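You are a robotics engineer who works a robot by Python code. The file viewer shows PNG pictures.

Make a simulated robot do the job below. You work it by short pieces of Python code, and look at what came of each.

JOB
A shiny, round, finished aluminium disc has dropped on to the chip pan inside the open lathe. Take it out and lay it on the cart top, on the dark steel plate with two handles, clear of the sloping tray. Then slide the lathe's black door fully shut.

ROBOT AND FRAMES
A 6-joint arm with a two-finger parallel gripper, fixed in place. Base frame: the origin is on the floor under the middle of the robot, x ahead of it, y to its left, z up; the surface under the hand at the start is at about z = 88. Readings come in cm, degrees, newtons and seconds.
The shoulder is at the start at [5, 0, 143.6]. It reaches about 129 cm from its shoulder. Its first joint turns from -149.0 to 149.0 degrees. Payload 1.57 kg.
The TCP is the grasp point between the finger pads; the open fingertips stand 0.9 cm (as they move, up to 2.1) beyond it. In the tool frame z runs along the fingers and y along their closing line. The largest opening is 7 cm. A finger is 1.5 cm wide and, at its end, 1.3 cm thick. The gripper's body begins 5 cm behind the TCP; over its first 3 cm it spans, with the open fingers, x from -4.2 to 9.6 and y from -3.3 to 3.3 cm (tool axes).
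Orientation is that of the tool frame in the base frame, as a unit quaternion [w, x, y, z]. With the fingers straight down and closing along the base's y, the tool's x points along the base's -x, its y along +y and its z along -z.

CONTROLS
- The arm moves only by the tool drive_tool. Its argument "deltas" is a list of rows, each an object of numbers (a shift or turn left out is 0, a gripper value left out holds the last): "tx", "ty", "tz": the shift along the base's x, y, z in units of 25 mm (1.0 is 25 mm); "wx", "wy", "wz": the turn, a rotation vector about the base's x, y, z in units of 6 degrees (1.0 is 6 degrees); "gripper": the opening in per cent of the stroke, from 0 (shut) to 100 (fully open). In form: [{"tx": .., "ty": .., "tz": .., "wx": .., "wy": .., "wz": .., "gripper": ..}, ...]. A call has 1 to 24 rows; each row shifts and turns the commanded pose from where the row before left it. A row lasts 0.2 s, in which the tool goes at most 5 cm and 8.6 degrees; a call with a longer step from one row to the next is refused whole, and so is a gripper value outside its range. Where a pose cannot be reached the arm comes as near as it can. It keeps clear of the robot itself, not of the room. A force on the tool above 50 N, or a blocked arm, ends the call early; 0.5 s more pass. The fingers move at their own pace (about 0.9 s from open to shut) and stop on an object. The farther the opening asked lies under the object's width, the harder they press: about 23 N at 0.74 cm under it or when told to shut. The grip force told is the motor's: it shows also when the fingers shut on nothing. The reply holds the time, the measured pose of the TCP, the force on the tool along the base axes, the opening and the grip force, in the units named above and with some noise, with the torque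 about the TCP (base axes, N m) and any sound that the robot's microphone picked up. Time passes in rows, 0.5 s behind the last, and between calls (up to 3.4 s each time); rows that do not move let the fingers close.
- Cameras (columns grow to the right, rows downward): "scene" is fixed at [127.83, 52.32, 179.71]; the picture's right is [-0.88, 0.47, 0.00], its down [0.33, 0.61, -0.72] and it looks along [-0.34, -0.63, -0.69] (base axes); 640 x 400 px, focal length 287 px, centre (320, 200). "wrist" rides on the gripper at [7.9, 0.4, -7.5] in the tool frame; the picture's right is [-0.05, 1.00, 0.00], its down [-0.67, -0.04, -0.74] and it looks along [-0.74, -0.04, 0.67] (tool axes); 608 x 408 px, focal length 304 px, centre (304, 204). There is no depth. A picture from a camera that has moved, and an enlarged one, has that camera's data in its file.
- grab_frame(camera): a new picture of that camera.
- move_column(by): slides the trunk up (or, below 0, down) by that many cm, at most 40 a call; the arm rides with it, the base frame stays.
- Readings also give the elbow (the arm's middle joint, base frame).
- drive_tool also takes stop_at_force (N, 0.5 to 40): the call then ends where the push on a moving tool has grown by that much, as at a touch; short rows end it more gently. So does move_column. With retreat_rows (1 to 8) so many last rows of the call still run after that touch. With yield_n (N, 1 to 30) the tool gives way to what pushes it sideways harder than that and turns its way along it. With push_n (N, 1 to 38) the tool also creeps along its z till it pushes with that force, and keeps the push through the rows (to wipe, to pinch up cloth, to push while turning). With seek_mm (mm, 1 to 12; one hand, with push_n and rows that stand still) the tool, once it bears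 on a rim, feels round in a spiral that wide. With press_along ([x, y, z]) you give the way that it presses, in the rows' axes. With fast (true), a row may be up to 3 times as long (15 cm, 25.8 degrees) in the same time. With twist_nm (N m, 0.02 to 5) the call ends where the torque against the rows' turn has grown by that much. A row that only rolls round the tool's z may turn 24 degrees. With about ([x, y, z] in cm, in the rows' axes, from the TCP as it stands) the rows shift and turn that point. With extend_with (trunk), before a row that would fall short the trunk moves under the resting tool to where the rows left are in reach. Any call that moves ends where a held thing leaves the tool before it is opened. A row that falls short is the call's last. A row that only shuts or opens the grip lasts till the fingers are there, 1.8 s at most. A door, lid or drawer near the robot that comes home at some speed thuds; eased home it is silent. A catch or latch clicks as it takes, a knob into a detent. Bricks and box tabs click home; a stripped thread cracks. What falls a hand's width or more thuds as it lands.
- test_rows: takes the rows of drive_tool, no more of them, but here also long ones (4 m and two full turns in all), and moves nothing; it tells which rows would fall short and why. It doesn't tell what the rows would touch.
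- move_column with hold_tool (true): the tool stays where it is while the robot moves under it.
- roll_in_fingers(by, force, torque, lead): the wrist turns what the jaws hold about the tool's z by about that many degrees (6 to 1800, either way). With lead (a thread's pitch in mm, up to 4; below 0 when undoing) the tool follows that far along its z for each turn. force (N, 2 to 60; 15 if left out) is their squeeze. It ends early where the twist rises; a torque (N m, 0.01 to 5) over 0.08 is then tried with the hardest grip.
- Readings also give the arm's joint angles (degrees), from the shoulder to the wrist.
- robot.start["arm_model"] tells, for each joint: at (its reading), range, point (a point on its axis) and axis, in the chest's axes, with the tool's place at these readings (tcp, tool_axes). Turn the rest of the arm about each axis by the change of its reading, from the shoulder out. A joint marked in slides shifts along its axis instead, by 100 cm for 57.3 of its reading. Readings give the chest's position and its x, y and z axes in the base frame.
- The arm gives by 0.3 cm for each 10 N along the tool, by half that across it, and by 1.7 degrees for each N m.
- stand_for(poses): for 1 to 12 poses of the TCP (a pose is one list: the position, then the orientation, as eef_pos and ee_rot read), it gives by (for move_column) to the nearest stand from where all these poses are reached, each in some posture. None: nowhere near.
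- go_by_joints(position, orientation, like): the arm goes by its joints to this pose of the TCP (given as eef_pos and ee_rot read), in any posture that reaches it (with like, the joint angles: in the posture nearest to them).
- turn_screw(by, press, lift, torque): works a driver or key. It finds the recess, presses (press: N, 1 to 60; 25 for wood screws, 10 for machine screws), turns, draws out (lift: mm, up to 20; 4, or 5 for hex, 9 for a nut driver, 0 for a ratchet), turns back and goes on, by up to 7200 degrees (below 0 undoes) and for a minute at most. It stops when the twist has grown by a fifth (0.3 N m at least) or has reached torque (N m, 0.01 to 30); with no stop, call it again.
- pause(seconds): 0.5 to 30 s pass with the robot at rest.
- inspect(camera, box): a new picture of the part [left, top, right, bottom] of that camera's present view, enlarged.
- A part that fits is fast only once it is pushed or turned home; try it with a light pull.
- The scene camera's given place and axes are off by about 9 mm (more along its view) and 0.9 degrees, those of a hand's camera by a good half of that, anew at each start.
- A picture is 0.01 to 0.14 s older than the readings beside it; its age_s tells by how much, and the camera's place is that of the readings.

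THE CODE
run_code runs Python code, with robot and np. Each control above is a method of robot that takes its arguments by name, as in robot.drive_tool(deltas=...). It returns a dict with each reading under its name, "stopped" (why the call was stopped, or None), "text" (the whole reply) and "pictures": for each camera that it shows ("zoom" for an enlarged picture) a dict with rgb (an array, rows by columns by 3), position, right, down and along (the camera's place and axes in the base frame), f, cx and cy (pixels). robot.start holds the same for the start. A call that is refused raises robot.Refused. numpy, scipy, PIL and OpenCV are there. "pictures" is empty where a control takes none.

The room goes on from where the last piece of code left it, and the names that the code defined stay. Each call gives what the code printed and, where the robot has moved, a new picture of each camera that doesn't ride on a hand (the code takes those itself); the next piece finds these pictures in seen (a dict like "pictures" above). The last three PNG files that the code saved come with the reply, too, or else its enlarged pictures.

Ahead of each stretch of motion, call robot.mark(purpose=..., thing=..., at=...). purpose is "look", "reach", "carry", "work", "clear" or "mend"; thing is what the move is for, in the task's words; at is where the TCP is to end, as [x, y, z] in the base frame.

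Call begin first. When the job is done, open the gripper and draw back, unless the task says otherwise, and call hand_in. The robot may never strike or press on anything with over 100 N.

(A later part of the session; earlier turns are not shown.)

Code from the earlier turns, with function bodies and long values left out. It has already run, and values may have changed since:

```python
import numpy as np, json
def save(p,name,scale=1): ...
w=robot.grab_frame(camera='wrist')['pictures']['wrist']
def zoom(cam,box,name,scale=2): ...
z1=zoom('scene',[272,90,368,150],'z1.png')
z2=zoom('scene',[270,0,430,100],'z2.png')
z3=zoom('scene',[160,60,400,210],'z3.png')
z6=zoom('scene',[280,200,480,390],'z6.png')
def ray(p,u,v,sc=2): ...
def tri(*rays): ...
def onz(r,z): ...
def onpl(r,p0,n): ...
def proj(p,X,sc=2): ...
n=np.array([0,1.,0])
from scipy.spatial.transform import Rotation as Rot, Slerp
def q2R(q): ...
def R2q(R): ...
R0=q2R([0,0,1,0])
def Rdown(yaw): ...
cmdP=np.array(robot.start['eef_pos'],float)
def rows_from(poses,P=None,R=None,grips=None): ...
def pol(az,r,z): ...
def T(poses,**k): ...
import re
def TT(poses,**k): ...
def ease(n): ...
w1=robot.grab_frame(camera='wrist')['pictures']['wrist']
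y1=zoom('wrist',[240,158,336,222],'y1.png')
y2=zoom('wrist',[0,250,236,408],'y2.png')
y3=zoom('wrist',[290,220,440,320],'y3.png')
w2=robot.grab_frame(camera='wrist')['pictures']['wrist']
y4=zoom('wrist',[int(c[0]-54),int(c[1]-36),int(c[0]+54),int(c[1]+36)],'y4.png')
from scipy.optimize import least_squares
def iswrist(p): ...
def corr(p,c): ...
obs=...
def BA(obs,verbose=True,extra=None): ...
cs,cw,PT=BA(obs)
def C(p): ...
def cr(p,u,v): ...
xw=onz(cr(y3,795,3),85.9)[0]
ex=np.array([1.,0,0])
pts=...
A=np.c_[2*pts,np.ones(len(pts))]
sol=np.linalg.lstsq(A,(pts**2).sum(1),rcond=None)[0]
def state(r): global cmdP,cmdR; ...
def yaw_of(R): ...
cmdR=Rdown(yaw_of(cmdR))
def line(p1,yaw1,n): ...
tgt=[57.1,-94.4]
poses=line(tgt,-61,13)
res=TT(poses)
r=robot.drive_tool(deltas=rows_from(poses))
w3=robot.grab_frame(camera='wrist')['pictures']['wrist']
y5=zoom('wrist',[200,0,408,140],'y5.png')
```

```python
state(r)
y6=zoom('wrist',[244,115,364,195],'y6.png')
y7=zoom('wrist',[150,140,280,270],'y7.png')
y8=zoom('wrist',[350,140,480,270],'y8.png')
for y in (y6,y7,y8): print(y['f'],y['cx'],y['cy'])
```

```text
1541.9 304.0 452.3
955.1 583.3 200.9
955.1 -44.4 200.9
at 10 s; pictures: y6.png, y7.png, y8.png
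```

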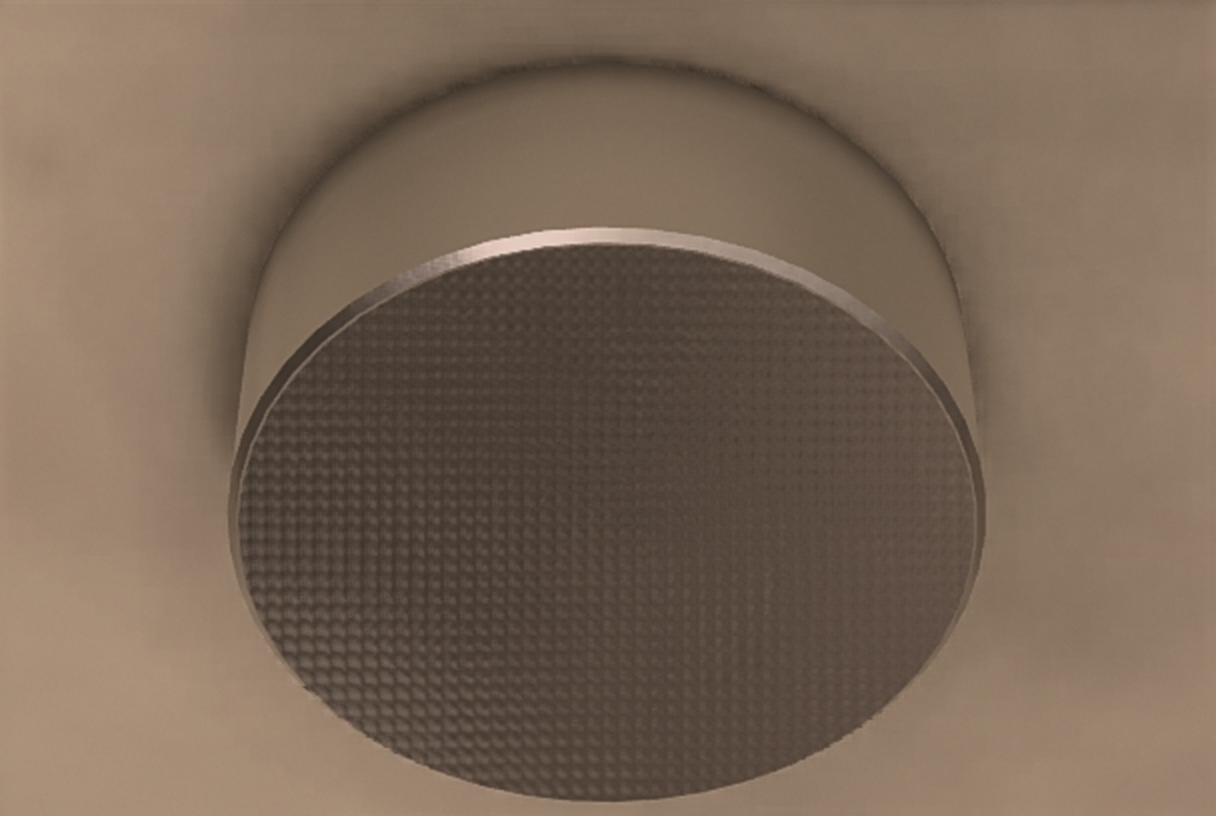

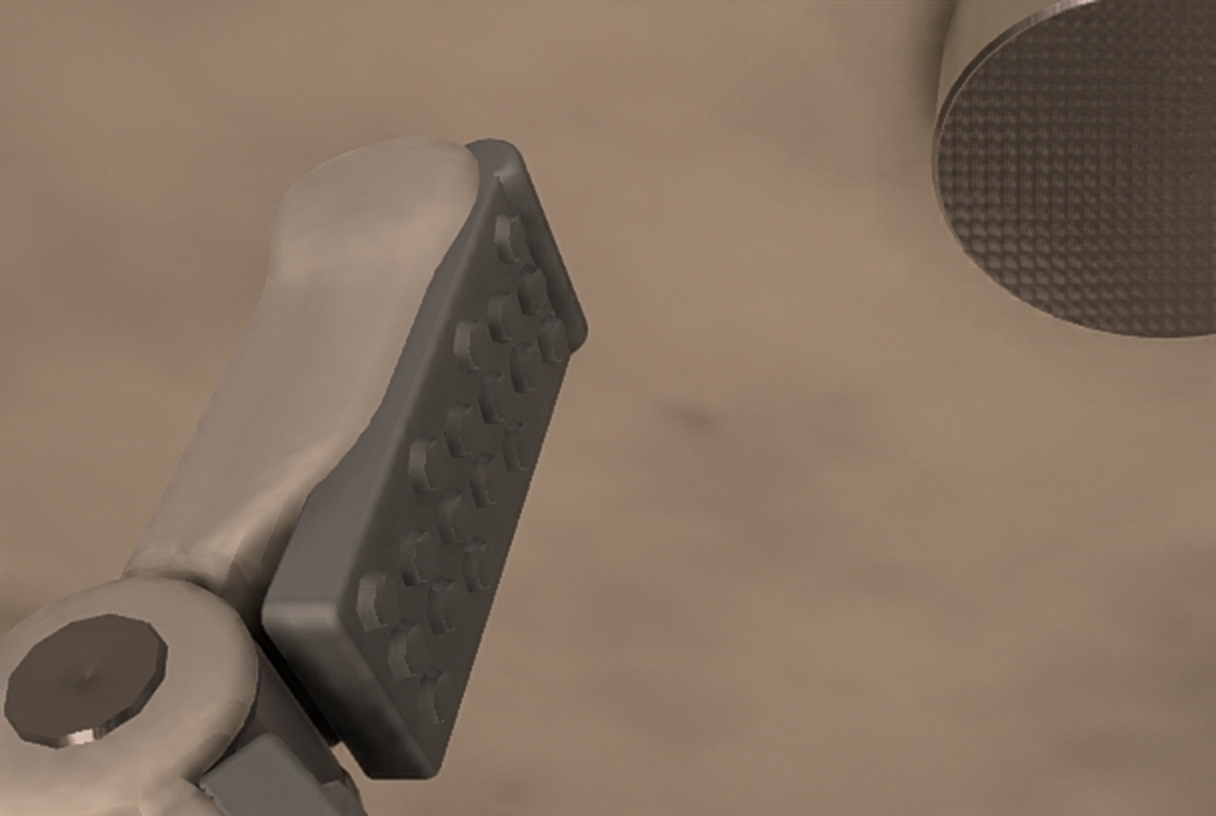

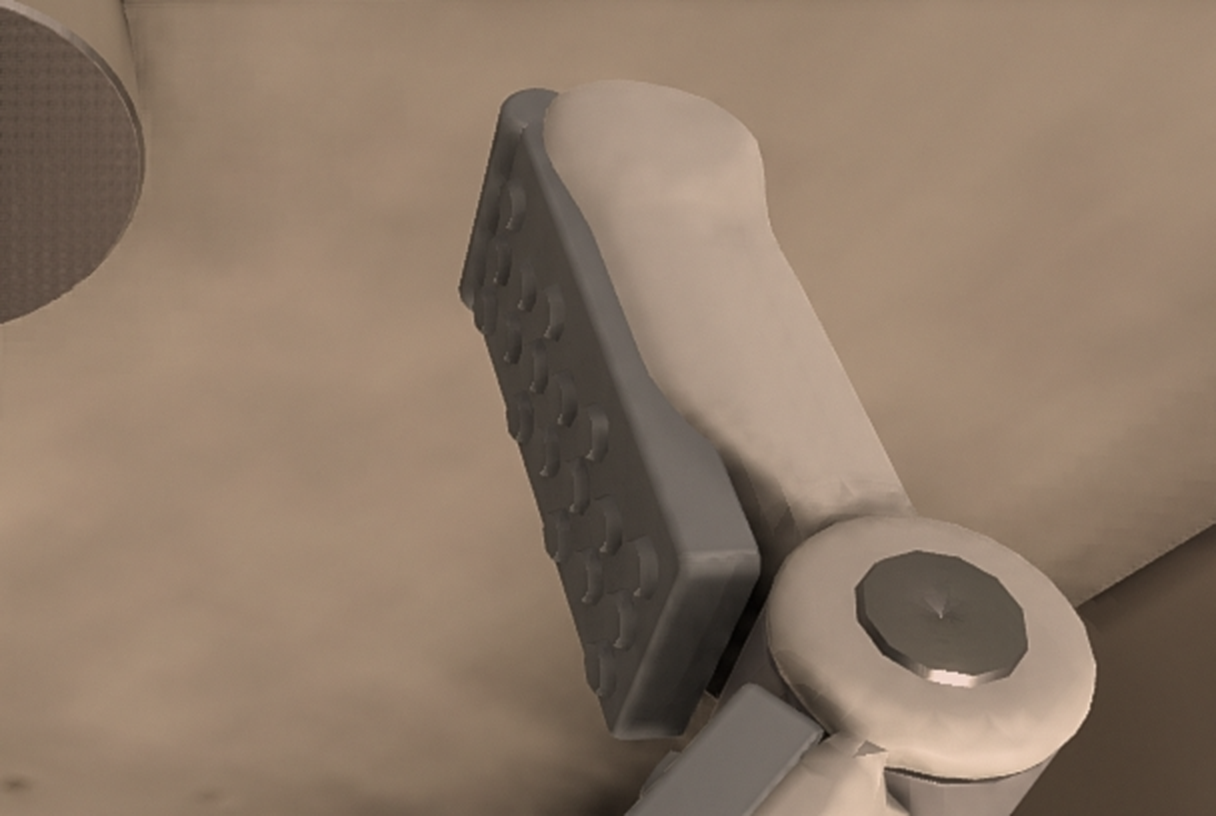

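```python
Rt=q2R(r['ee_rot']).as_matrix();Pt=np.array(r['eef_pos'])
def totool(p,Rt=Rt,Pt=Pt):
    q=dict(p);q['position']=Rt.T@(np.array(p['position'])-Pt)
    for k in ('right','down','along'): q[k]=Rt.T@np.array(p[k])
    return q
print({k:np.round(v,3) for k,v in totool(w3).items() if k in('position','right','down','along')})
print({k:np.round(v,3) for k,v in totool(w,R0.as_matrix(),np.array(robot.start['eef_pos'])).items() if k in('position','right','down','along')})
t7,t8=totool(y7),totool(y8)
fp=[((587,330),(461,290)),((520,152),(503,103)),((338,612),(682,558)),((438,772),(612,735)),((87,677),(940,610))]
def mirror(rr):
    o,d=rr; m=np.array([1,-1,1]); return o*m,d*m
for a,b in fp:
    print(onpl(ray(t7,*a),[0,-3.48,0],n),onpl(ray(t8,*b),[0,3.48,0],n),tri(mirror(ray(t7,*a)),ray(t8,*b)))
```

```text
{'position': array([ 7.948,  0.406, -7.581]), 'right': array([-0.053,  0.999, -0.001]), 'down': array([-0.667, -0.036, -0.744]), 'along': array([-0.743, -0.039,  0.668])}
{'position': array([ 8.04,  0.69, -7.44]), 'right': array([-0.052,  0.999,  0.   ]), 'down': array([-0.666, -0.034, -0.746]), 'along': array([-0.745, -0.038,  0.666])}
[-0.06 -3.48  0.37] [-0.87  3.48  1.15] (array([ 1.98,  2.49, -1.66]), [0.01, 0.01])
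[ 1.29 -3.48  0.42] [0.66 3.48 1.15] (array([ 2.91,  2.53, -1.53]), [0.01, 0.01])
[ 1.47 -3.48 -2.79] [ 0.98  3.48 -2.41] (array([ 2.85,  2.65, -3.81]), [0.0, 0.0])
[ 0.19 -3.48 -2.8 ] [-0.46  3.48 -2.43] (array([ 1.93,  2.61, -3.88]), [0.01, 0.01])
[ 2.78 -3.48 -3.99] [ 2.71  3.48 -3.94] (array([ 3.05,  3.28, -4.18]), [0.0, 0.0])
at 10 s; pictures: none, as the robot has not moved
```

```python
Ps=[];Es=[]
for i in range(6):
    g=robot.grab_frame(camera='wrist'); p=g['pictures']['wrist']
    print(p['position'],p['along'],p['right'],g.get('eef_pos'),g.get('ee_rot'))
for p in (w1,y1,y2,y3,w2,y4,w3,y5,y6,y7,y8): print(p['position'],p['along'])
```

```text
[ 49.72 -79.12 108.48] [ 0.3375 -0.6656 -0.6655] [ 0.8913  0.4533 -0.0014] None None
[ 49.72 -79.12 108.48] [ 0.3375 -0.6656 -0.6655] [ 0.8913  0.4533 -0.0014] None None
[ 49.72 -79.12 108.48] [ 0.3375 -0.6656 -0.6655] [ 0.8913  0.4533 -0.0014] None None
[ 49.72 -79.12 108.48] [ 0.3375 -0.6656 -0.6655] [ 0.8913  0.4533 -0.0014] None None
[ 49.72 -79.12 108.48] [ 0.3375 -0.6656 -0.6655] [ 0.8913  0.4533 -0.0014] None None
[ 49.72 -79.12 108.48] [ 0.3375 -0.6656 -0.6655] [ 0.8913  0.4533 -0.0014] None None
[ 38.45 -52.96 132.64] [ 0.3603 -0.6517 -0.6674]
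[ 38.45 -52.96 132.64] [ 0.3603 -0.6517 -0.6674]
[ 38.45 -52.96 132.64] [ 0.3603 -0.6517 -0.6674]
[ 38.45 -52.96 132.64] [ 0.3603 -0.6517 -0.6674]
[ 38.37 -52.78 108.45] [ 0.3608 -0.651  -0.6678]
[ 38.37 -52.78 108.45] [ 0.3608 -0.651  -0.6678]
[ 49.72 -79.12 108.48] [ 0.3375 -0.6656 -0.6655]
[ 49.72 -79.12 108.48] [ 0.3375 -0.6656 -0.6655]
[ 49.72 -79.12 108.48] [ 0.3375 -0.6656 -0.6655]
[ 49.72 -79.12 108.48] [ 0.3375 -0.6656 -0.6655]
[ 49.72 -79.12 108.48] [ 0.3375 -0.6656 -0.6655]
at 10 s; pictures: none, as the robot has not moved
```

```python
camT=dict(position=np.array([7.93,0.42,-7.52]),right=np.array([-0.0516,0.9987,0]),down=np.array([-0.6656,-0.0343,-0.7455]),along=np.array([-0.7446,-0.0385,0.6665]))
def asT(p):
    q=dict(p);q.update(camT);return q
obs.pop('disc',None)
obs['spot3']=[(y1,132,657),(y4,130,402),(w3,456,413)]
obs['wallcorner']=[(y3,272,438),(w3,731,625)]
obs['jawc']=[(y3,573,459),(w3,1011,748)]
obs['jawhole']=[(y3,427,389),(w3,904,695)]
obs['spot4']=[(y3,45,178),(w3,641,530)]
obs['cov1']=[(z1,424,205),(w3,471,573),(w1,497,509)]
rims=[(y6,[(228,520),(986,525),(607,228),(350,305),(880,316)],0),(y6,[(238,520),(976,525),(607,245),(607,801)],1),
      (y1,[(385,468),(776,462),(576,329)],0),(y1,[(582,600),(576,339)],1),(y4,[(398,338),(862,344),(622,247)],0),(y4,[(622,259)],1),
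      (z1,[(458,446),(594,446)],0),(z1,[(526,413),(526,479)],1),
      (y6,[(610,60)],2),(y1,[(580,231)],2),(y4,[(630,86)],2),(z1,[(526,524)],2)]
views=[w,w1,w2,w3]
def vid(p):
    for i,v in enumerate(views):
        if np.linalg.norm(np.array(p['position'])-v['position'])<1e-3: return i
def BA2():
    names=list(obs); X0=[tri(*[ray(*o) for o in obs[k]])[0] for k in names]
    nv=len(views); o1=12; o2=o1+6*nv; o3=o2+5; o4=o3+15
    def cam(p,x):
        if not iswrist(p): return corr(p,x[:6])
        i=vid(p); return corr(p,x[6:12]+x[o1+6*i:o1+6*i+6])
    def res(x):
        out=[x[:6]/np.array([.6,.6,1.0,.55,.55,.55]),x[6:12]/np.array([.35,.35,.5,.35,.35,.35]),x[o1:o2]/np.tile([.08,.08,.08,.1,.1,.1],nv)]
        cx,cy,cz,R,h=x[o2:o3]
        for p,pts,kind in rims:
            q=cam(p,x)
            zz=cz-[0.08,0,h-0.08][kind]; RR=R-[0,0.08,0][kind]
            for u,v in pts:
                o,d=ray(q,u,v); X=o+d*(zz-o[2])/d[2]
                out.append([(np.hypot(X[0]-cx,X[1]-cy)-RR)/(0.04 if iswrist(p) else 0.15)])
        F=x[o3:o4].reshape(5,3)
        a7,a8=corr(asT(y7),x[6:12]),corr(asT(y8),x[6:12])
        for (a,b),X in zip(fp,F):
            out.append((proj(a7,X*[1,-1,1])-a)/4);out.append((proj(a8,X)-b)/4)
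        out.append([(F[0,1]-3.48)/0.06,(F[1,1]-3.48)/0.06,(F[0,0]+F[1,0])/0.1,(F[2,0]+F[3,0])/0.1,(F[0,2]-F[1,2])/0.05,(F[2,2]-F[3,2])/0.05,(F[0,2]-0.8)/0.15,(F[2,1]-F[3,1])/0.05])
        for i,k in enumerate(names):
            X=x[o4+3*i:o4+3*i+3]
            for p,u,v in obs[k]:
                out.append((proj(cam(p,x),X)-[u,v])/np.hypot(1.5,2*p['f']*0.0008))
        return np.concatenate(out)
    x0=np.concatenate([np.zeros(o2),[57.4,-94.9,88.25,3.2,2.3],[-.7,3.48,.8,.7,3.48,.8,.8,3.6,-2.6,-.7,3.6,-2.6,1,4.6,-3.3]]+X0)
    sol=least_squares(res,x0,loss='soft_l1');x=sol.x
    print('cost',sol.cost,'scene',x[:6].round(2),'wrist',x[6:12].round(2));print('views',x[o1:o2].reshape(-1,6).round(2));print('disc',x[o2:o3].round(2));print(x[o3:o4].reshape(5,3).round(2))
    cov=np.linalg.inv(sol.jac.T@sol.jac);print('sd disc',np.sqrt(np.diag(cov)[o2:o3]).round(2))
    P={k:x[o4+3*i:o4+3*i+3] for i,k in enumerate(names)}
    for k in P: print(k,P[k].round(2))
    return x[:6],x[6:12],x[o2:o3],P
cs,cw,disc,PT=BA2()
```

```text
cost 28.868709626202463 scene [-0.54 -0.03 -0.58 -0.27 -0.63 -0.24] wrist [ 0.08  0.13  0.21  0.04  0.32 -0.03]
views [[-0.01  0.01 -0.   -0.02  0.   -0.03]
 [ 0.   -0.03 -0.01  0.13  0.06  0.04]
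 [ 0.03  0.02  0.03 -0.04 -0.   -0.07]
 [-0.04 -0.   -0.02 -0.02 -0.05 -0.01]]
disc [ 57.9  -94.91  88.72   3.21   2.48]
[[-0.72  3.49  0.81]
 [ 0.73  3.48  0.82]
 [ 0.71  3.62 -2.34]
 [-0.71  3.63 -2.35]
 [ 0.94  4.5  -2.81]]
sd disc [0.14 0.18 0.24 0.02 0.03]
screw [132.82 -70.11  89.52]
signTL [133.32 -70.14  87.44]
signBR [116.88 -69.92  82.95]
sillcorner [141.4  -70.16  92.2 ]
basescrew [130.37 -82.11  57.58]
ps1 [89.25  0.23 87.71]
ps2 [88.73  7.84 87.84]
ps3 [88.17 13.44 87.65]
trayc1 [105.34  41.46  92.74]
sillscrew [ 51.66 -69.98  89.29]
sillscrew2 [ 92.03 -69.97  89.74]
grate1 [  23.76 -105.     86.32]
grate2 [ 23.75 -95.12  86.21]
chip [  23.46 -100.1    86.41]
spot2 [ 28.18 -91.97  86.24]
bolt1 [  39.99 -103.17  123.38]
bolt2 [  34.46 -103.2   123.36]
bolt3 [  39.96 -103.05  119.36]
bolt4 [  34.5  -102.97  119.39]
yellow [175.39 -77.12  -0.37]
doorc [ 76.22 -71.17  92.98]
spot3 [  54.01 -105.5    86.31]
wallcorner [  84.18 -122.     86.69]
jawc [ 75.34 -95.32 102.7 ]
jawhole [ 72.3  -96.92 100.78]
spot4 [  68.97 -111.43   86.57]
cov1 [  56.75 -108.06   94.2 ]
at 10 s; pictures: none, as the robot has not moved
```

```python
obs.pop('cov1')
cs,cw,disc,PT=BA2()
def fails(poses,**k):
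    t=robot.test_rows(deltas=rows_from(poses,**k))['text']
    if t.startswith('every'): return set()
    return set(int(a) for a in re.findall(r'\d+',t.split('(')[0]))
def band(poses,grid=np.arange(-0.45,0.46,0.05),show=True):
    ok=np.zeros((len(grid),len(poses)),bool)
    for i,d in enumerate(grid):
        F=fails([(p+[0,0,d],R) for p,R in poses])
        ok[i]=[(j+1) not in F for j in range(len(poses))]
        if show: print('%5.2f'%d,''.join('#' if a else '.' for a in ok[i]))
    return np.array([grid[ok[:,j]].mean() if ok[:,j].any() else 0 for j in range(len(poses))])
cmdR=q2R(r['ee_rot'])
f=ease(6)
sl=Slerp([0,1],Rot.concatenate([cmdR,Rdown(-61)]))
poses=[(cmdP+(np.array([disc[0],disc[1],cmdP[2]])-cmdP)*ff,sl(ff)) for ff in f]
b=band(poses);print(b)
```

```text
cost 10.250684013068728 scene [-0.44  0.02 -0.41 -0.23 -0.65 -0.2 ] wrist [ 0.09  0.14  0.2   0.04  0.3  -0.03]
views [[-0.01  0.01 -0.   -0.02 -0.01 -0.03]
 [ 0.01 -0.03 -0.02  0.13  0.06  0.03]
 [ 0.03  0.03  0.02 -0.05  0.   -0.08]
 [-0.05 -0.01 -0.   -0.01 -0.04 -0.  ]]
disc [ 57.86 -94.85  88.78   3.2    2.48]
[[-0.72  3.49  0.81]
 [ 0.73  3.48  0.81]
 [ 0.71  3.62 -2.34]
 [-0.71  3.63 -2.35]
 [ 0.94  4.51 -2.82]]
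sd disc [0.14 0.18 0.24 0.02 0.03]
screw [132.69 -70.05  89.62]
signTL [133.19 -70.08  87.54]
signBR [116.78 -69.86  83.05]
sillcorner [141.26 -70.1   92.3 ]
basescrew [130.25 -82.07  57.72]
ps1 [89.22  0.21 87.76]
ps2 [88.7   7.81 87.9 ]
ps3 [88.15 13.4  87.7 ]
trayc1 [105.29  41.37  92.8 ]
sillscrew [ 51.63 -69.96  89.35]
sillscrew2 [ 91.95 -69.96  89.79]
grate1 [  23.77 -104.92   86.4 ]
grate2 [ 23.75 -95.06  86.28]
chip [  23.47 -100.02   86.48]
spot2 [ 28.18 -91.91  86.31]
bolt1 [  39.98 -103.03  123.42]
bolt2 [  34.47 -103.05  123.41]
bolt3 [  39.95 -102.91  119.41]
bolt4 [  34.5  -102.83  119.45]
yellow [175.25 -77.15  -0.27]
doorc [ 76.15 -71.14  93.03]
spot3 [  53.97 -105.41   86.39]
wallcorner [  84.24 -122.11   86.62]
jawc [ 75.36 -95.34 102.68]
jawhole [ 72.32 -96.95 100.76]
spot4 [  69.03 -111.57   86.47]
-0.45 .#####
-0.40 .#####
-0.35 ######
-0.30 ######
-0.25 ######
-0.20 ######
-0.15 ######
-0.10 ######
-0.05 ######
-0.00 ######
 0.05 ###.##
 0.10 #.####
 0.15 .#####
 0.20 .#####
 0.25 .#####
 0.30 .#####
 0.35 .#####
 0.40 .#####
 0.45 .#####
[-1.25000000e-01 -5.55555556e-03 -1.16865582e-16 -2.77777778e-03
 -1.16865582e-16 -1.16865582e-16]
at 10 s; pictures: scene
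```

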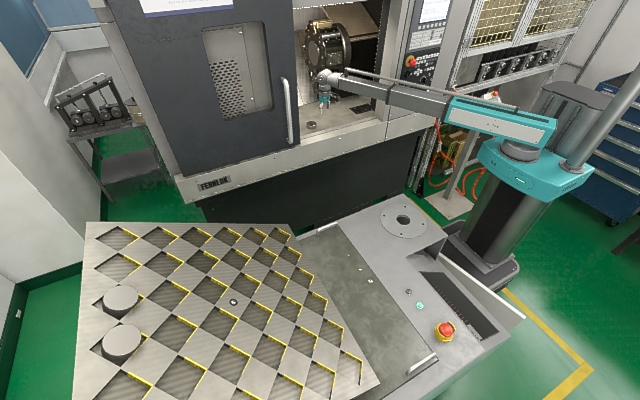

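```python
poses=[(cmdP+(np.array([disc[0],disc[1],cmdP[2]])-cmdP)*ff+[0,0,-0.14],sl(ff)) for ff in f]
print(fails(poses))
robot.mark(purpose='reach',thing='aluminium disc',at=[float(disc[0]),float(disc[1]),100.9])
r=robot.drive_tool(deltas=rows_from(poses))
print(r['text']);state(r)
w4=robot.grab_frame(camera='wrist')['pictures']['wrist']; save(w4,'w4.png',2)
print(proj(C(w4),disc[:3]))
y9=zoom('wrist',[240,0,390,100],'y9.png')
z11=zoom('scene',[272,60,400,140],'z11.png')
```

```text
set()
time_s: 11.5
eef_pos: [57.95, -94.82, 100.97]
ee_rot: [-0.001, 0.507, 0.862, 0.003]
wrist_force: [0.7, -0.2, 0.2]
wrist_torque: [-0.01, -0.03, 0.0]
finger_gap: 6.96
gripper_force: 0.0
joint angles: [60.8, 0.0, 17.4, 17.4, 0.3, -90.1, 0.2]
elbow: [53.08, -86.12, 119.43]
joints allow a turn about the tool's z of: [170.0, -170.0]
trunk travel left (down, up): [-69.1, 27.9]
chest position: [-0.11, 0.03, 119.62]
chest axes: [[1.0, 0.0, -0.0001], [0.0, 1.0, 0.0001], [0.0001, -0.0001, 1.0]]
[592.87960528 107.66300484]
at 11 s; pictures: scene, w4.png, y9.png, z11.png
```

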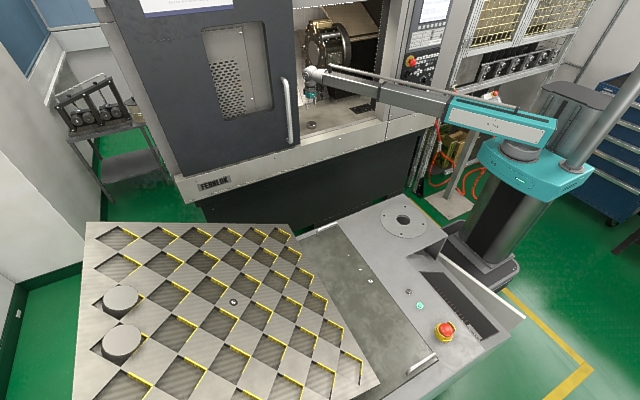

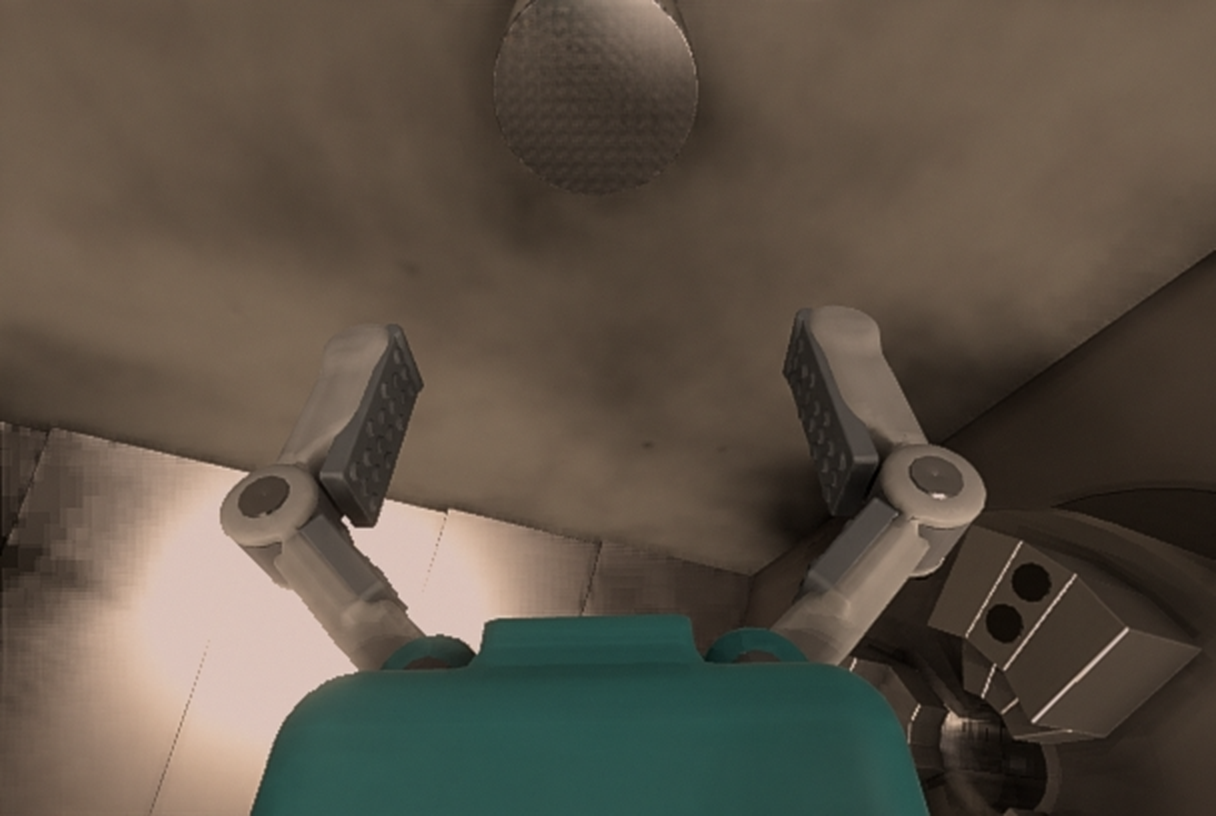

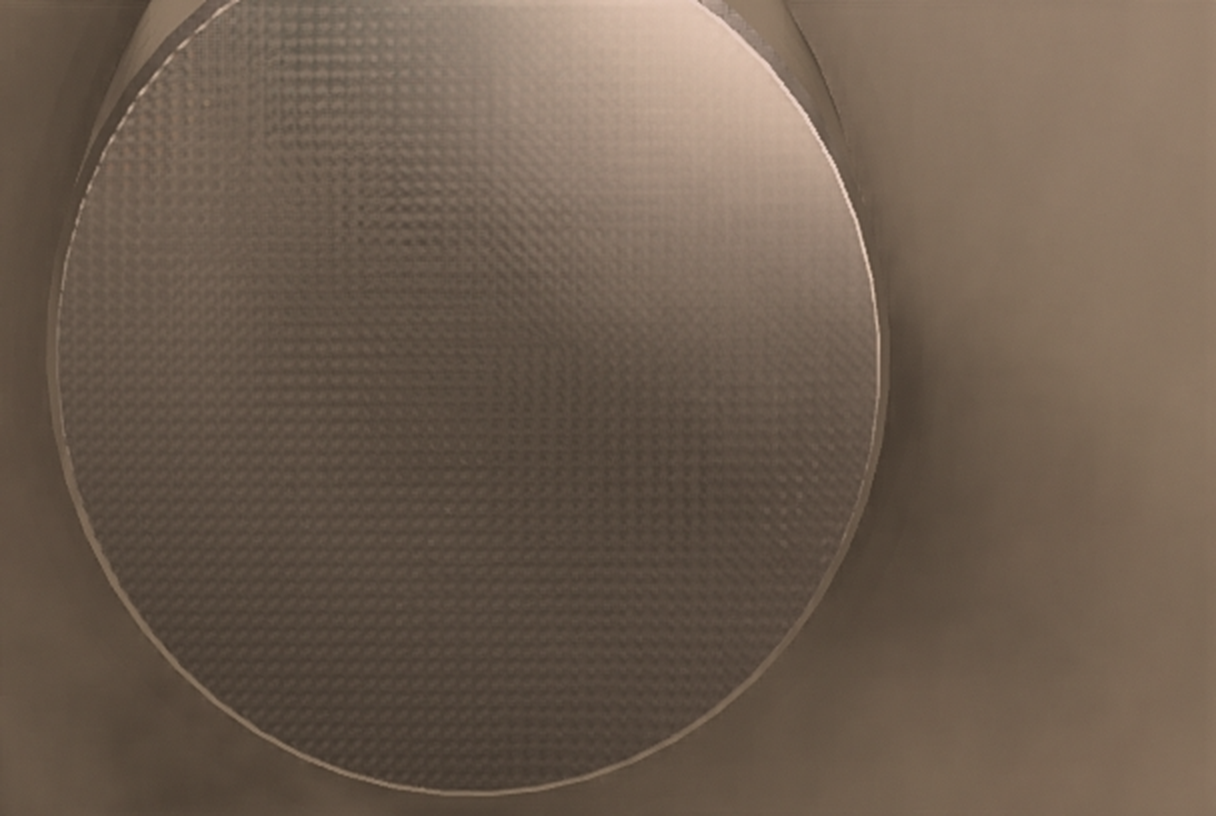

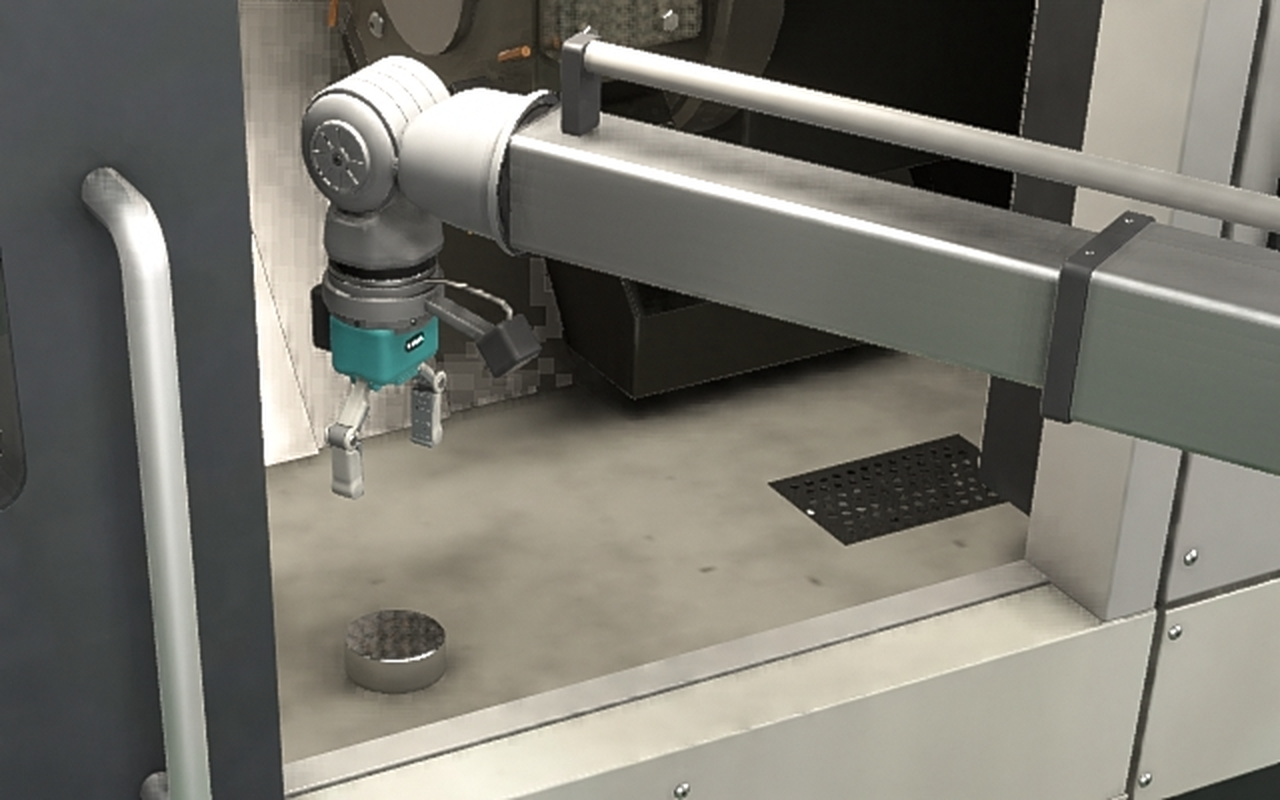

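```python
views.append(w4)
rims+= [(y9,[(47,350),(889,365),(480,798)],0),(y9,[(58,350),(879,365),(480,791),(235,2),(700,2)],1)]
obs['wallcorner'].append((w4,752,574)); obs['spot4'].append((w4,648,445)); obs['spot3'].append((w4,408,267)); obs['jawhole'].append((w4,1031,581)); obs['jawc'].append((w4,1201,651))
cs,cw,disc,PT=BA2()
e=disc[:2]-cmdP[:2]
print('err tool',q2R(r['ee_rot']).inv().apply([e[0],e[1],0]).round(2))
def discrel(p,pts,R=3.2):
    q=corr(asT(p),cw)
    def rs(x):
        out=[]
        for (u,v),k in pts:
            o,d=ray(q,u,v);X=o+d*(x[2]+[0.08,0][k]-o[2])/d[2];out.append(np.hypot(X[0]-x[0],X[1]-x[1])-(R-0.08*k))
        return out
    so=least_squares(rs,[0,0,5]);return so.x.round(2),np.round(so.fun,2)
print(discrel(y9,[((47,350),0),((889,365),0),((480,791),1),((58,350),1),((879,365),1),((235,2),1),((700,2),1)]))
print('tool z',q2R(r['ee_rot']).apply([0,0,1]), 'down in tool',q2R(r['ee_rot']).inv().apply([0,0,-12.2]))
```

```text
cost 12.978057820754561 scene [-0.35 -0.02 -0.19 -0.23 -0.66 -0.24] wrist [ 0.08  0.14  0.2   0.03  0.36 -0.04]
views [[-0.01  0.01 -0.   -0.02 -0.02 -0.03]
 [ 0.01 -0.04 -0.    0.18  0.07  0.03]
 [ 0.04  0.02  0.   -0.05  0.   -0.1 ]
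 [-0.01 -0.04 -0.06  0.02 -0.01 -0.  ]
 [-0.03  0.04  0.05 -0.04 -0.02 -0.  ]]
disc [ 57.86 -94.72  88.84   3.19   2.47]
[[-0.72  3.5   0.81]
 [ 0.73  3.48  0.81]
 [ 0.71  3.62 -2.35]
 [-0.71  3.63 -2.36]
 [ 0.94  4.5  -2.83]]
sd disc [0.1  0.14 0.21 0.02 0.03]
screw [132.54 -69.78  89.75]
signTL [133.04 -69.81  87.68]
signBR [116.68 -69.6   83.21]
sillcorner [141.09 -69.83  92.42]
basescrew [130.11 -81.73  57.97]
ps1 [89.15  0.23 87.91]
ps2 [88.63  7.81 88.04]
ps3 [88.07 13.39 87.85]
trayc1 [105.15  41.29  92.93]
sillscrew [ 51.63 -69.9   89.39]
sillscrew2 [ 91.89 -69.85  89.84]
grate1 [  23.87 -104.77   86.48]
grate2 [ 23.84 -94.94  86.35]
chip [ 23.56 -99.89  86.55]
spot2 [ 28.25 -91.8   86.38]
bolt1 [  40.02 -102.95  123.39]
bolt2 [  34.52 -102.97  123.38]
bolt3 [  39.99 -102.82  119.39]
bolt4 [  34.55 -102.74  119.42]
yellow [ 1.7519e+02 -7.6940e+01 -1.4000e-01]
doorc [ 76.11 -71.06  93.06]
spot3 [  53.96 -105.18   86.5 ]
wallcorner [  84.29 -122.04   86.55]
jawc [ 75.28 -95.17 102.76]
jawhole [ 72.23 -96.73 100.82]
spot4 [  69.01 -111.32   86.58]
err tool [ 0.13 -0.03  0.  ]
(array([10.81,  0.75, -7.48]), array([-0.04, -0.04,  0.02,  0.01,  0.01,  0.01,  0.01]))
tool z [ 0.00131786  0.00618536 -0.99998   ] down in tool [-0.05813921 -0.05072238 12.19975603]
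at 11 s; pictures: none, as the robot has not moved
```

```python
robot.mark(purpose='reach',thing='aluminium disc',at=[57.9,-94.8,87.8])
r=robot.move_column(by=-10.2)
print(r['text']);state(r)
w5=robot.grab_frame(camera='wrist')['pictures']['wrist']; save(w5,'w5.png',2)
y10=zoom('wrist',[170,50,440,230],'y10.png')
z12=zoom('scene',[272,84,368,144],'z12.png')
```

```text
time_s: 13.2
eef_pos: [58.08, -94.83, 90.73]
ee_rot: [0.0, 0.507, 0.862, 0.003]
wrist_force: [-0.7, 0.2, -0.8]
wrist_torque: [-0.01, 0.0, -0.01]
finger_gap: 6.96
gripper_force: 0.0
joint angles: [60.8, 0.0, 17.4, 17.4, 0.3, -90.1, 0.2]
elbow: [53.25, -86.48, 109.36]
trunk travel left (down, up): [-58.9, 38.1]
chest position: [0.01, -0.04, 109.31]
chest axes: [[1.0, 0.0, -0.0001], [0.0, 1.0, 0.0001], [0.0001, -0.0001, 1.0]]
at 13 s; pictures: scene, w5.png, y10.png, z12.png
```

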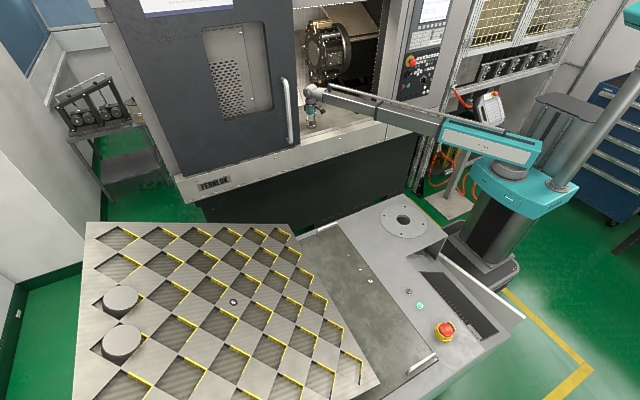

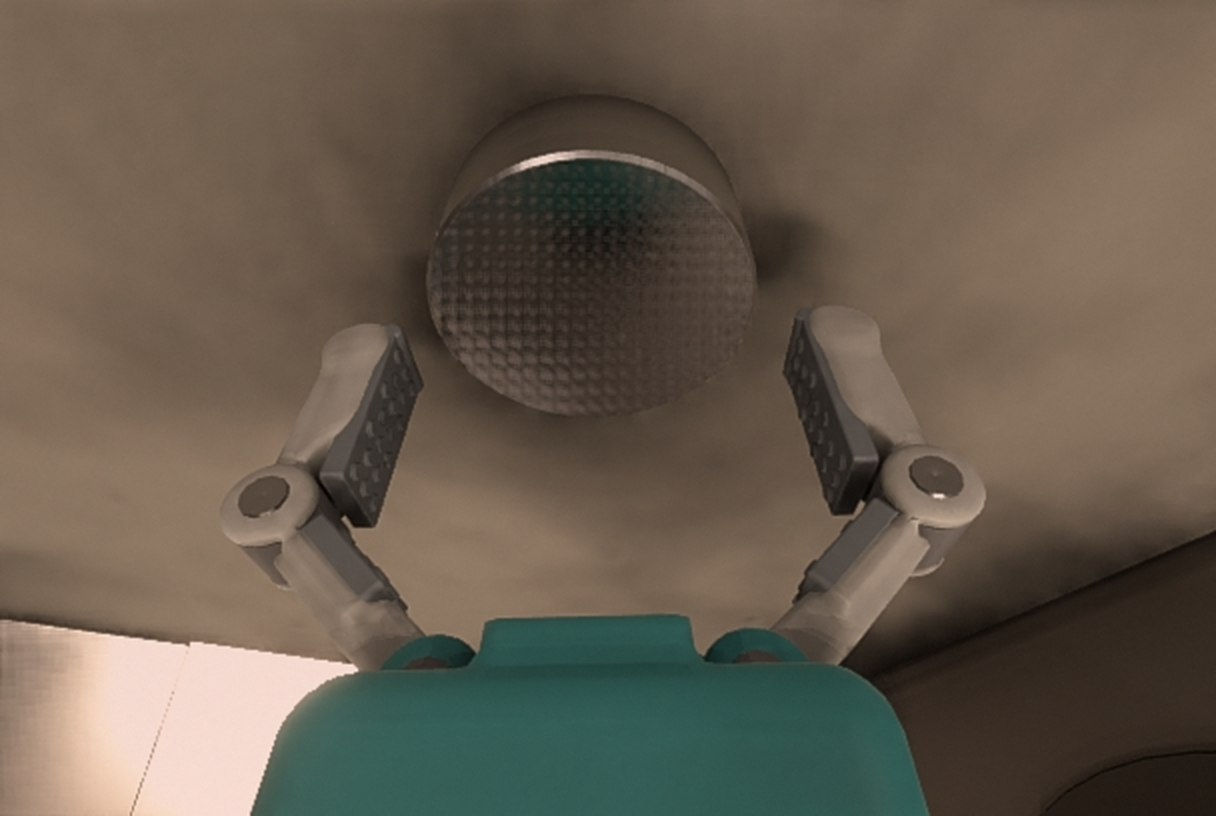

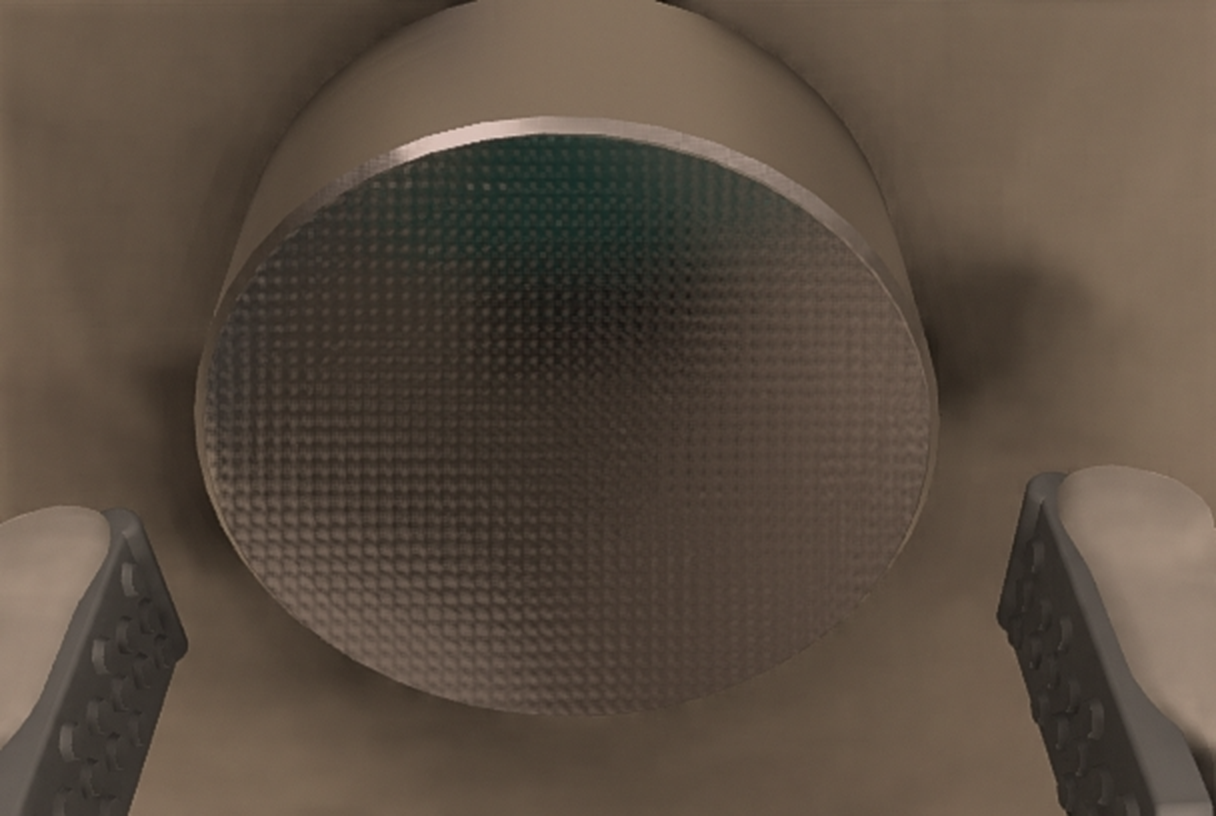

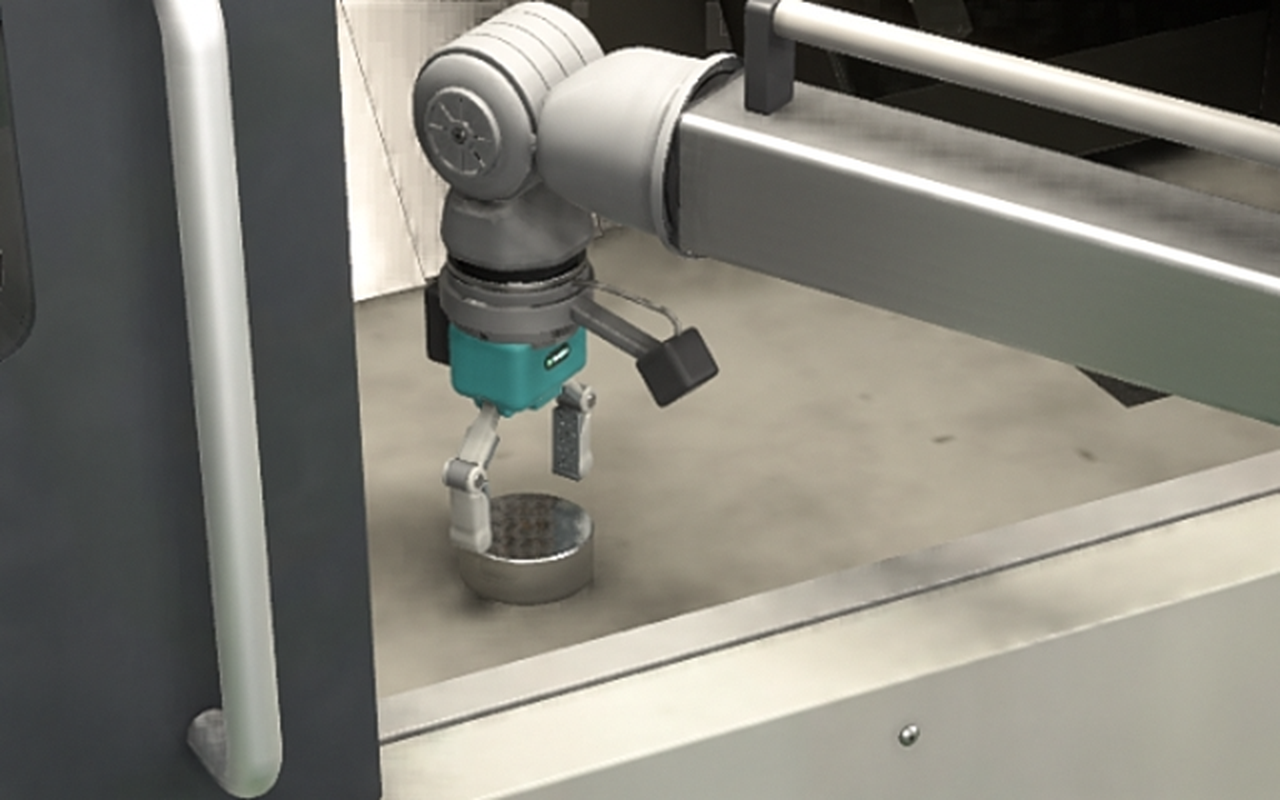

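```python
def discrel(p,pts,R=3.19,z0=2):
    q=corr(asT(p),cw)
    def rs(x):
        out=[]
        for (u,v),k in pts:
            o,d=ray(q,u,v);X=o+d*(x[2]+[0.08,0][k]-o[2])/d[2];out.append(np.hypot(X[0]-x[0],X[1]-x[1])-(R-0.08*k))
        return out
    so=least_squares(rs,[0,0,z0]);return so.x.round(2),np.round(so.fun,2)
print(discrel(y10,[((195,410),0),((938,415),0),((560,117),0),((204,410),1),((928,415),1),((560,133),1),((580,716),1)]))
```

```text
(array([ 0.06, -0.15,  1.87]), array([-0.  , -0.  ,  0.01, -0.01, -0.01,  0.01,  0.01]))
at 13 s; pictures: none, as the robot has not moved
```

```python
r=robot.move_column(by=-2.8,stop_at_force=5)
print(r['text']);state(r)
if r['stopped'] is None and r['eef_pos'][2]<88.2:
    r=robot.drive_tool(deltas=[{'gripper':0}])
    print(r['text']);state(r)
w6=robot.grab_frame(camera='wrist')['pictures']['wrist']; save(w6,'w6.png',2)
z12=zoom('scene',[272,84,368,144],'z12.png')
```

```text
time_s: 15.6
eef_pos: [57.94, -94.75, 87.89]
ee_rot: [0.0, 0.507, 0.862, 0.003]
wrist_force: [0.4, 0.9, -0.2]
wrist_torque: [0.0, -0.02, 0.0]
finger_gap: 6.96
gripper_force: 0.0
joint angles: [60.9, 0.0, 17.4, 17.4, 0.3, -90.1, 0.1]
elbow: [52.93, -86.42, 106.66]
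trunk travel left (down, up): [-56.1, 40.9]
chest position: [0.01, 0.01, 106.54]
chest axes: [[1.0, 0.0, -0.0001], [0.0, 1.0, 0.0001], [0.0001, -0.0001, 1.0]]
time_s: 16.6
eef_pos: [57.92, -94.75, 87.93]
ee_rot: [0.001, 0.508, 0.862, 0.004]
wrist_force: [0.5, -0.4, 2.7]
mean force: [0.09, -0.38, 1.95]
wrist_torque: [0.0, 0.03, 0.0]
finger_gap: 6.4
gripper_force: 22.7
joint angles: [60.9, 0.0, 17.4, 17.4, 0.4, -90.1, 0.1]
elbow: [52.93, -86.42, 106.66]
joints allow a turn about the tool's z of: [170.0, -170.0]
trunk travel left (down, up): [-56.1, 40.9]
chest position: [-0.01, 0.04, 106.53]
chest axes: [[1.0, 0.0, 0.0001], [0.0, 1.0, -0.0002], [-0.0001, 0.0002, 1.0]]
at 17 s; pictures: scene, w6.png, z12.png
```

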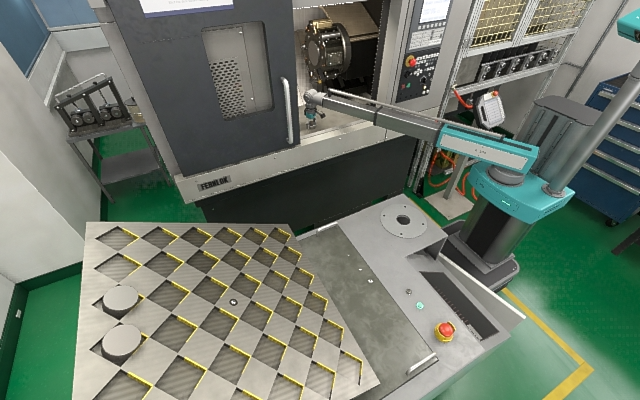

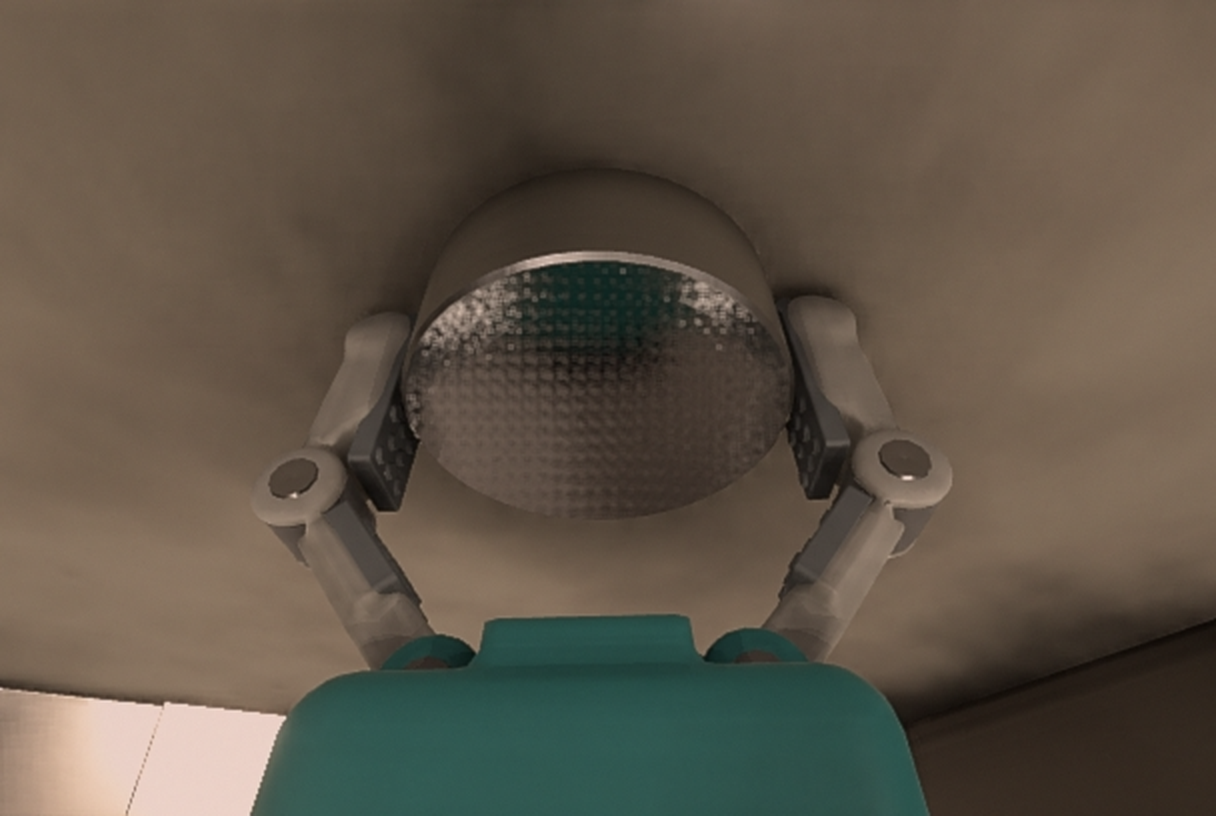

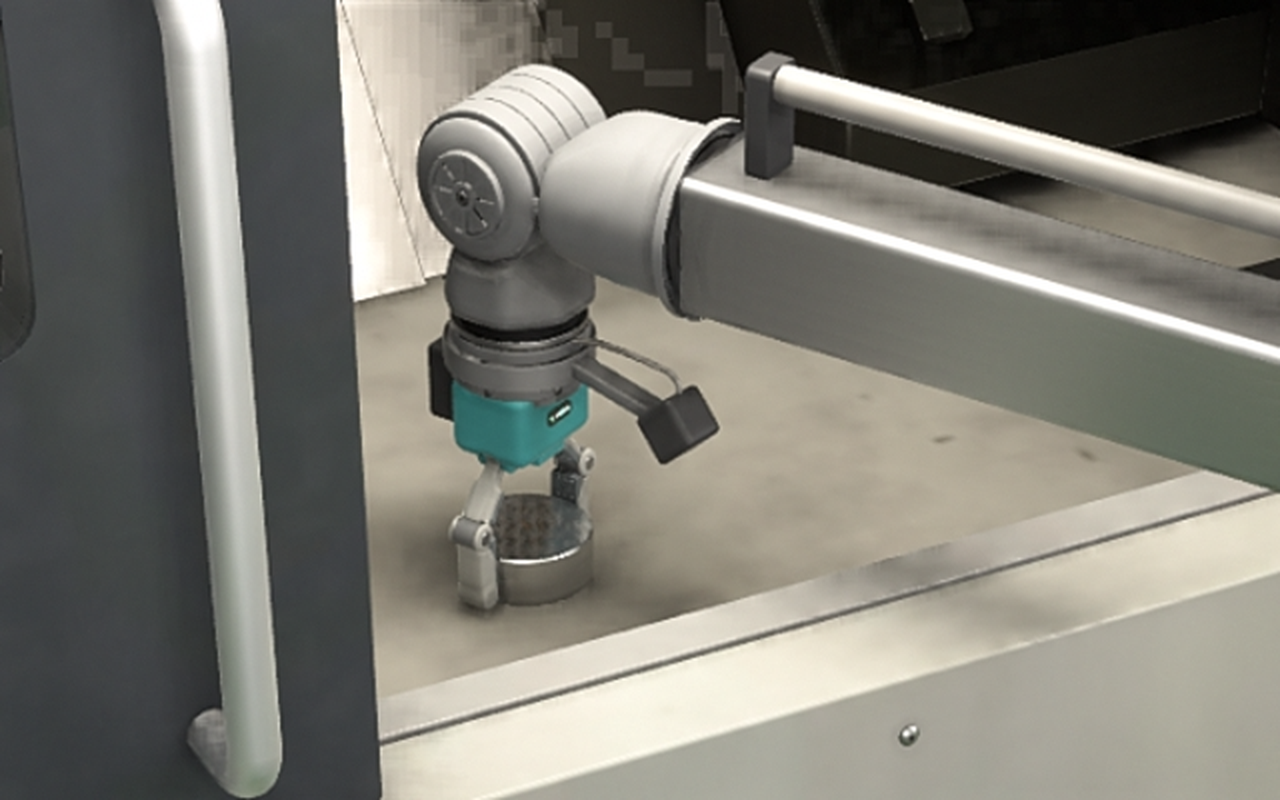

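```python
robot.mark(purpose='carry',thing='aluminium disc',at=[57.9,-94.8,100])
r=robot.move_column(by=12)
print(r['text']);state(r)
w7=robot.grab_frame(camera='wrist')['pictures']['wrist']; save(w7,'w7.png',2)
print('plate',[onz(cr(w,u,v),88) for u,v in [(388,137),(1200,100),(460,372),(1045,340)]])
print('plate scene',[onz(cr(z6,u,v),88) for u,v in [(464,104),(886,673),(295,172),(705,797)]])
print('handles',tri(cr(z6,376,152),cr(w,440,265)),tri(cr(z6,760,730),cr(w,1117,237)),tri(cr(z6,410,112),cr(w,415,220)))
print('tray edge',[onz(cr(w,u,v),92.9) for u,v in [(425,381),(700,371),(1069,357)]],onz(cr(z6,253,101),92.9))
print('sill top',[onpl(cr(w2,u,v),[0,-69.9,0],n) for u,v in [(0,214),(600,428)]], tri(cr(z3,1144,298),cr(w1,167,77)))
```

```text
time_s: 18.6
eef_pos: [58.02, -94.85, 100.09]
ee_rot: [0.001, 0.508, 0.862, 0.004]
wrist_force: [0.0, -0.4, -2.4]
wrist_torque: [0.03, 0.01, 0.0]
finger_gap: 6.4
gripper_force: 22.4
joint angles: [60.9, 0.0, 17.4, 17.4, 0.4, -90.1, 0.1]
elbow: [52.82, -86.37, 118.38]
trunk travel left (down, up): [-68.1, 28.9]
chest position: [0.09, 0.0, 118.58]
chest axes: [[1.0, 0.0, -0.0002], [0.0, 1.0, 0.0002], [0.0002, -0.0002, 1.0]]
plate [array([ 85.02, -14.98,  88.  ]), array([85.19, 42.61, 88.  ]), array([109.14, -15.22,  88.  ]), array([107.64,  42.71,  88.  ])]
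plate scene [array([ 84.9 , -14.86,  88.  ]), array([85.26, 43.73, 88.  ]), array([103.44, -15.  ,  88.  ]), array([100.98,  43.77,  88.  ])]
handles (array([ 95.69, -13.55,  88.44]), [0.28, 0.28]) (array([95.61, 42.45, 88.78]), [0.07, 0.07]) (array([ 90.92, -14.61,  89.86]), [0.39, 0.39])
tray edge [array([105.36, -16.83,  92.9 ]), array([105.33,   8.52,  92.9 ]), array([105.21,  41.33,  92.9 ])] [104.79 -21.    92.9 ]
sill top [array([ 27.68, -69.9 ,  92.17]), array([ 47.75, -69.9 ,  92.21])] (array([ 22.09, -78.39,  92.7 ]), [0.18, 0.18])
at 19 s; pictures: scene, w7.png
```

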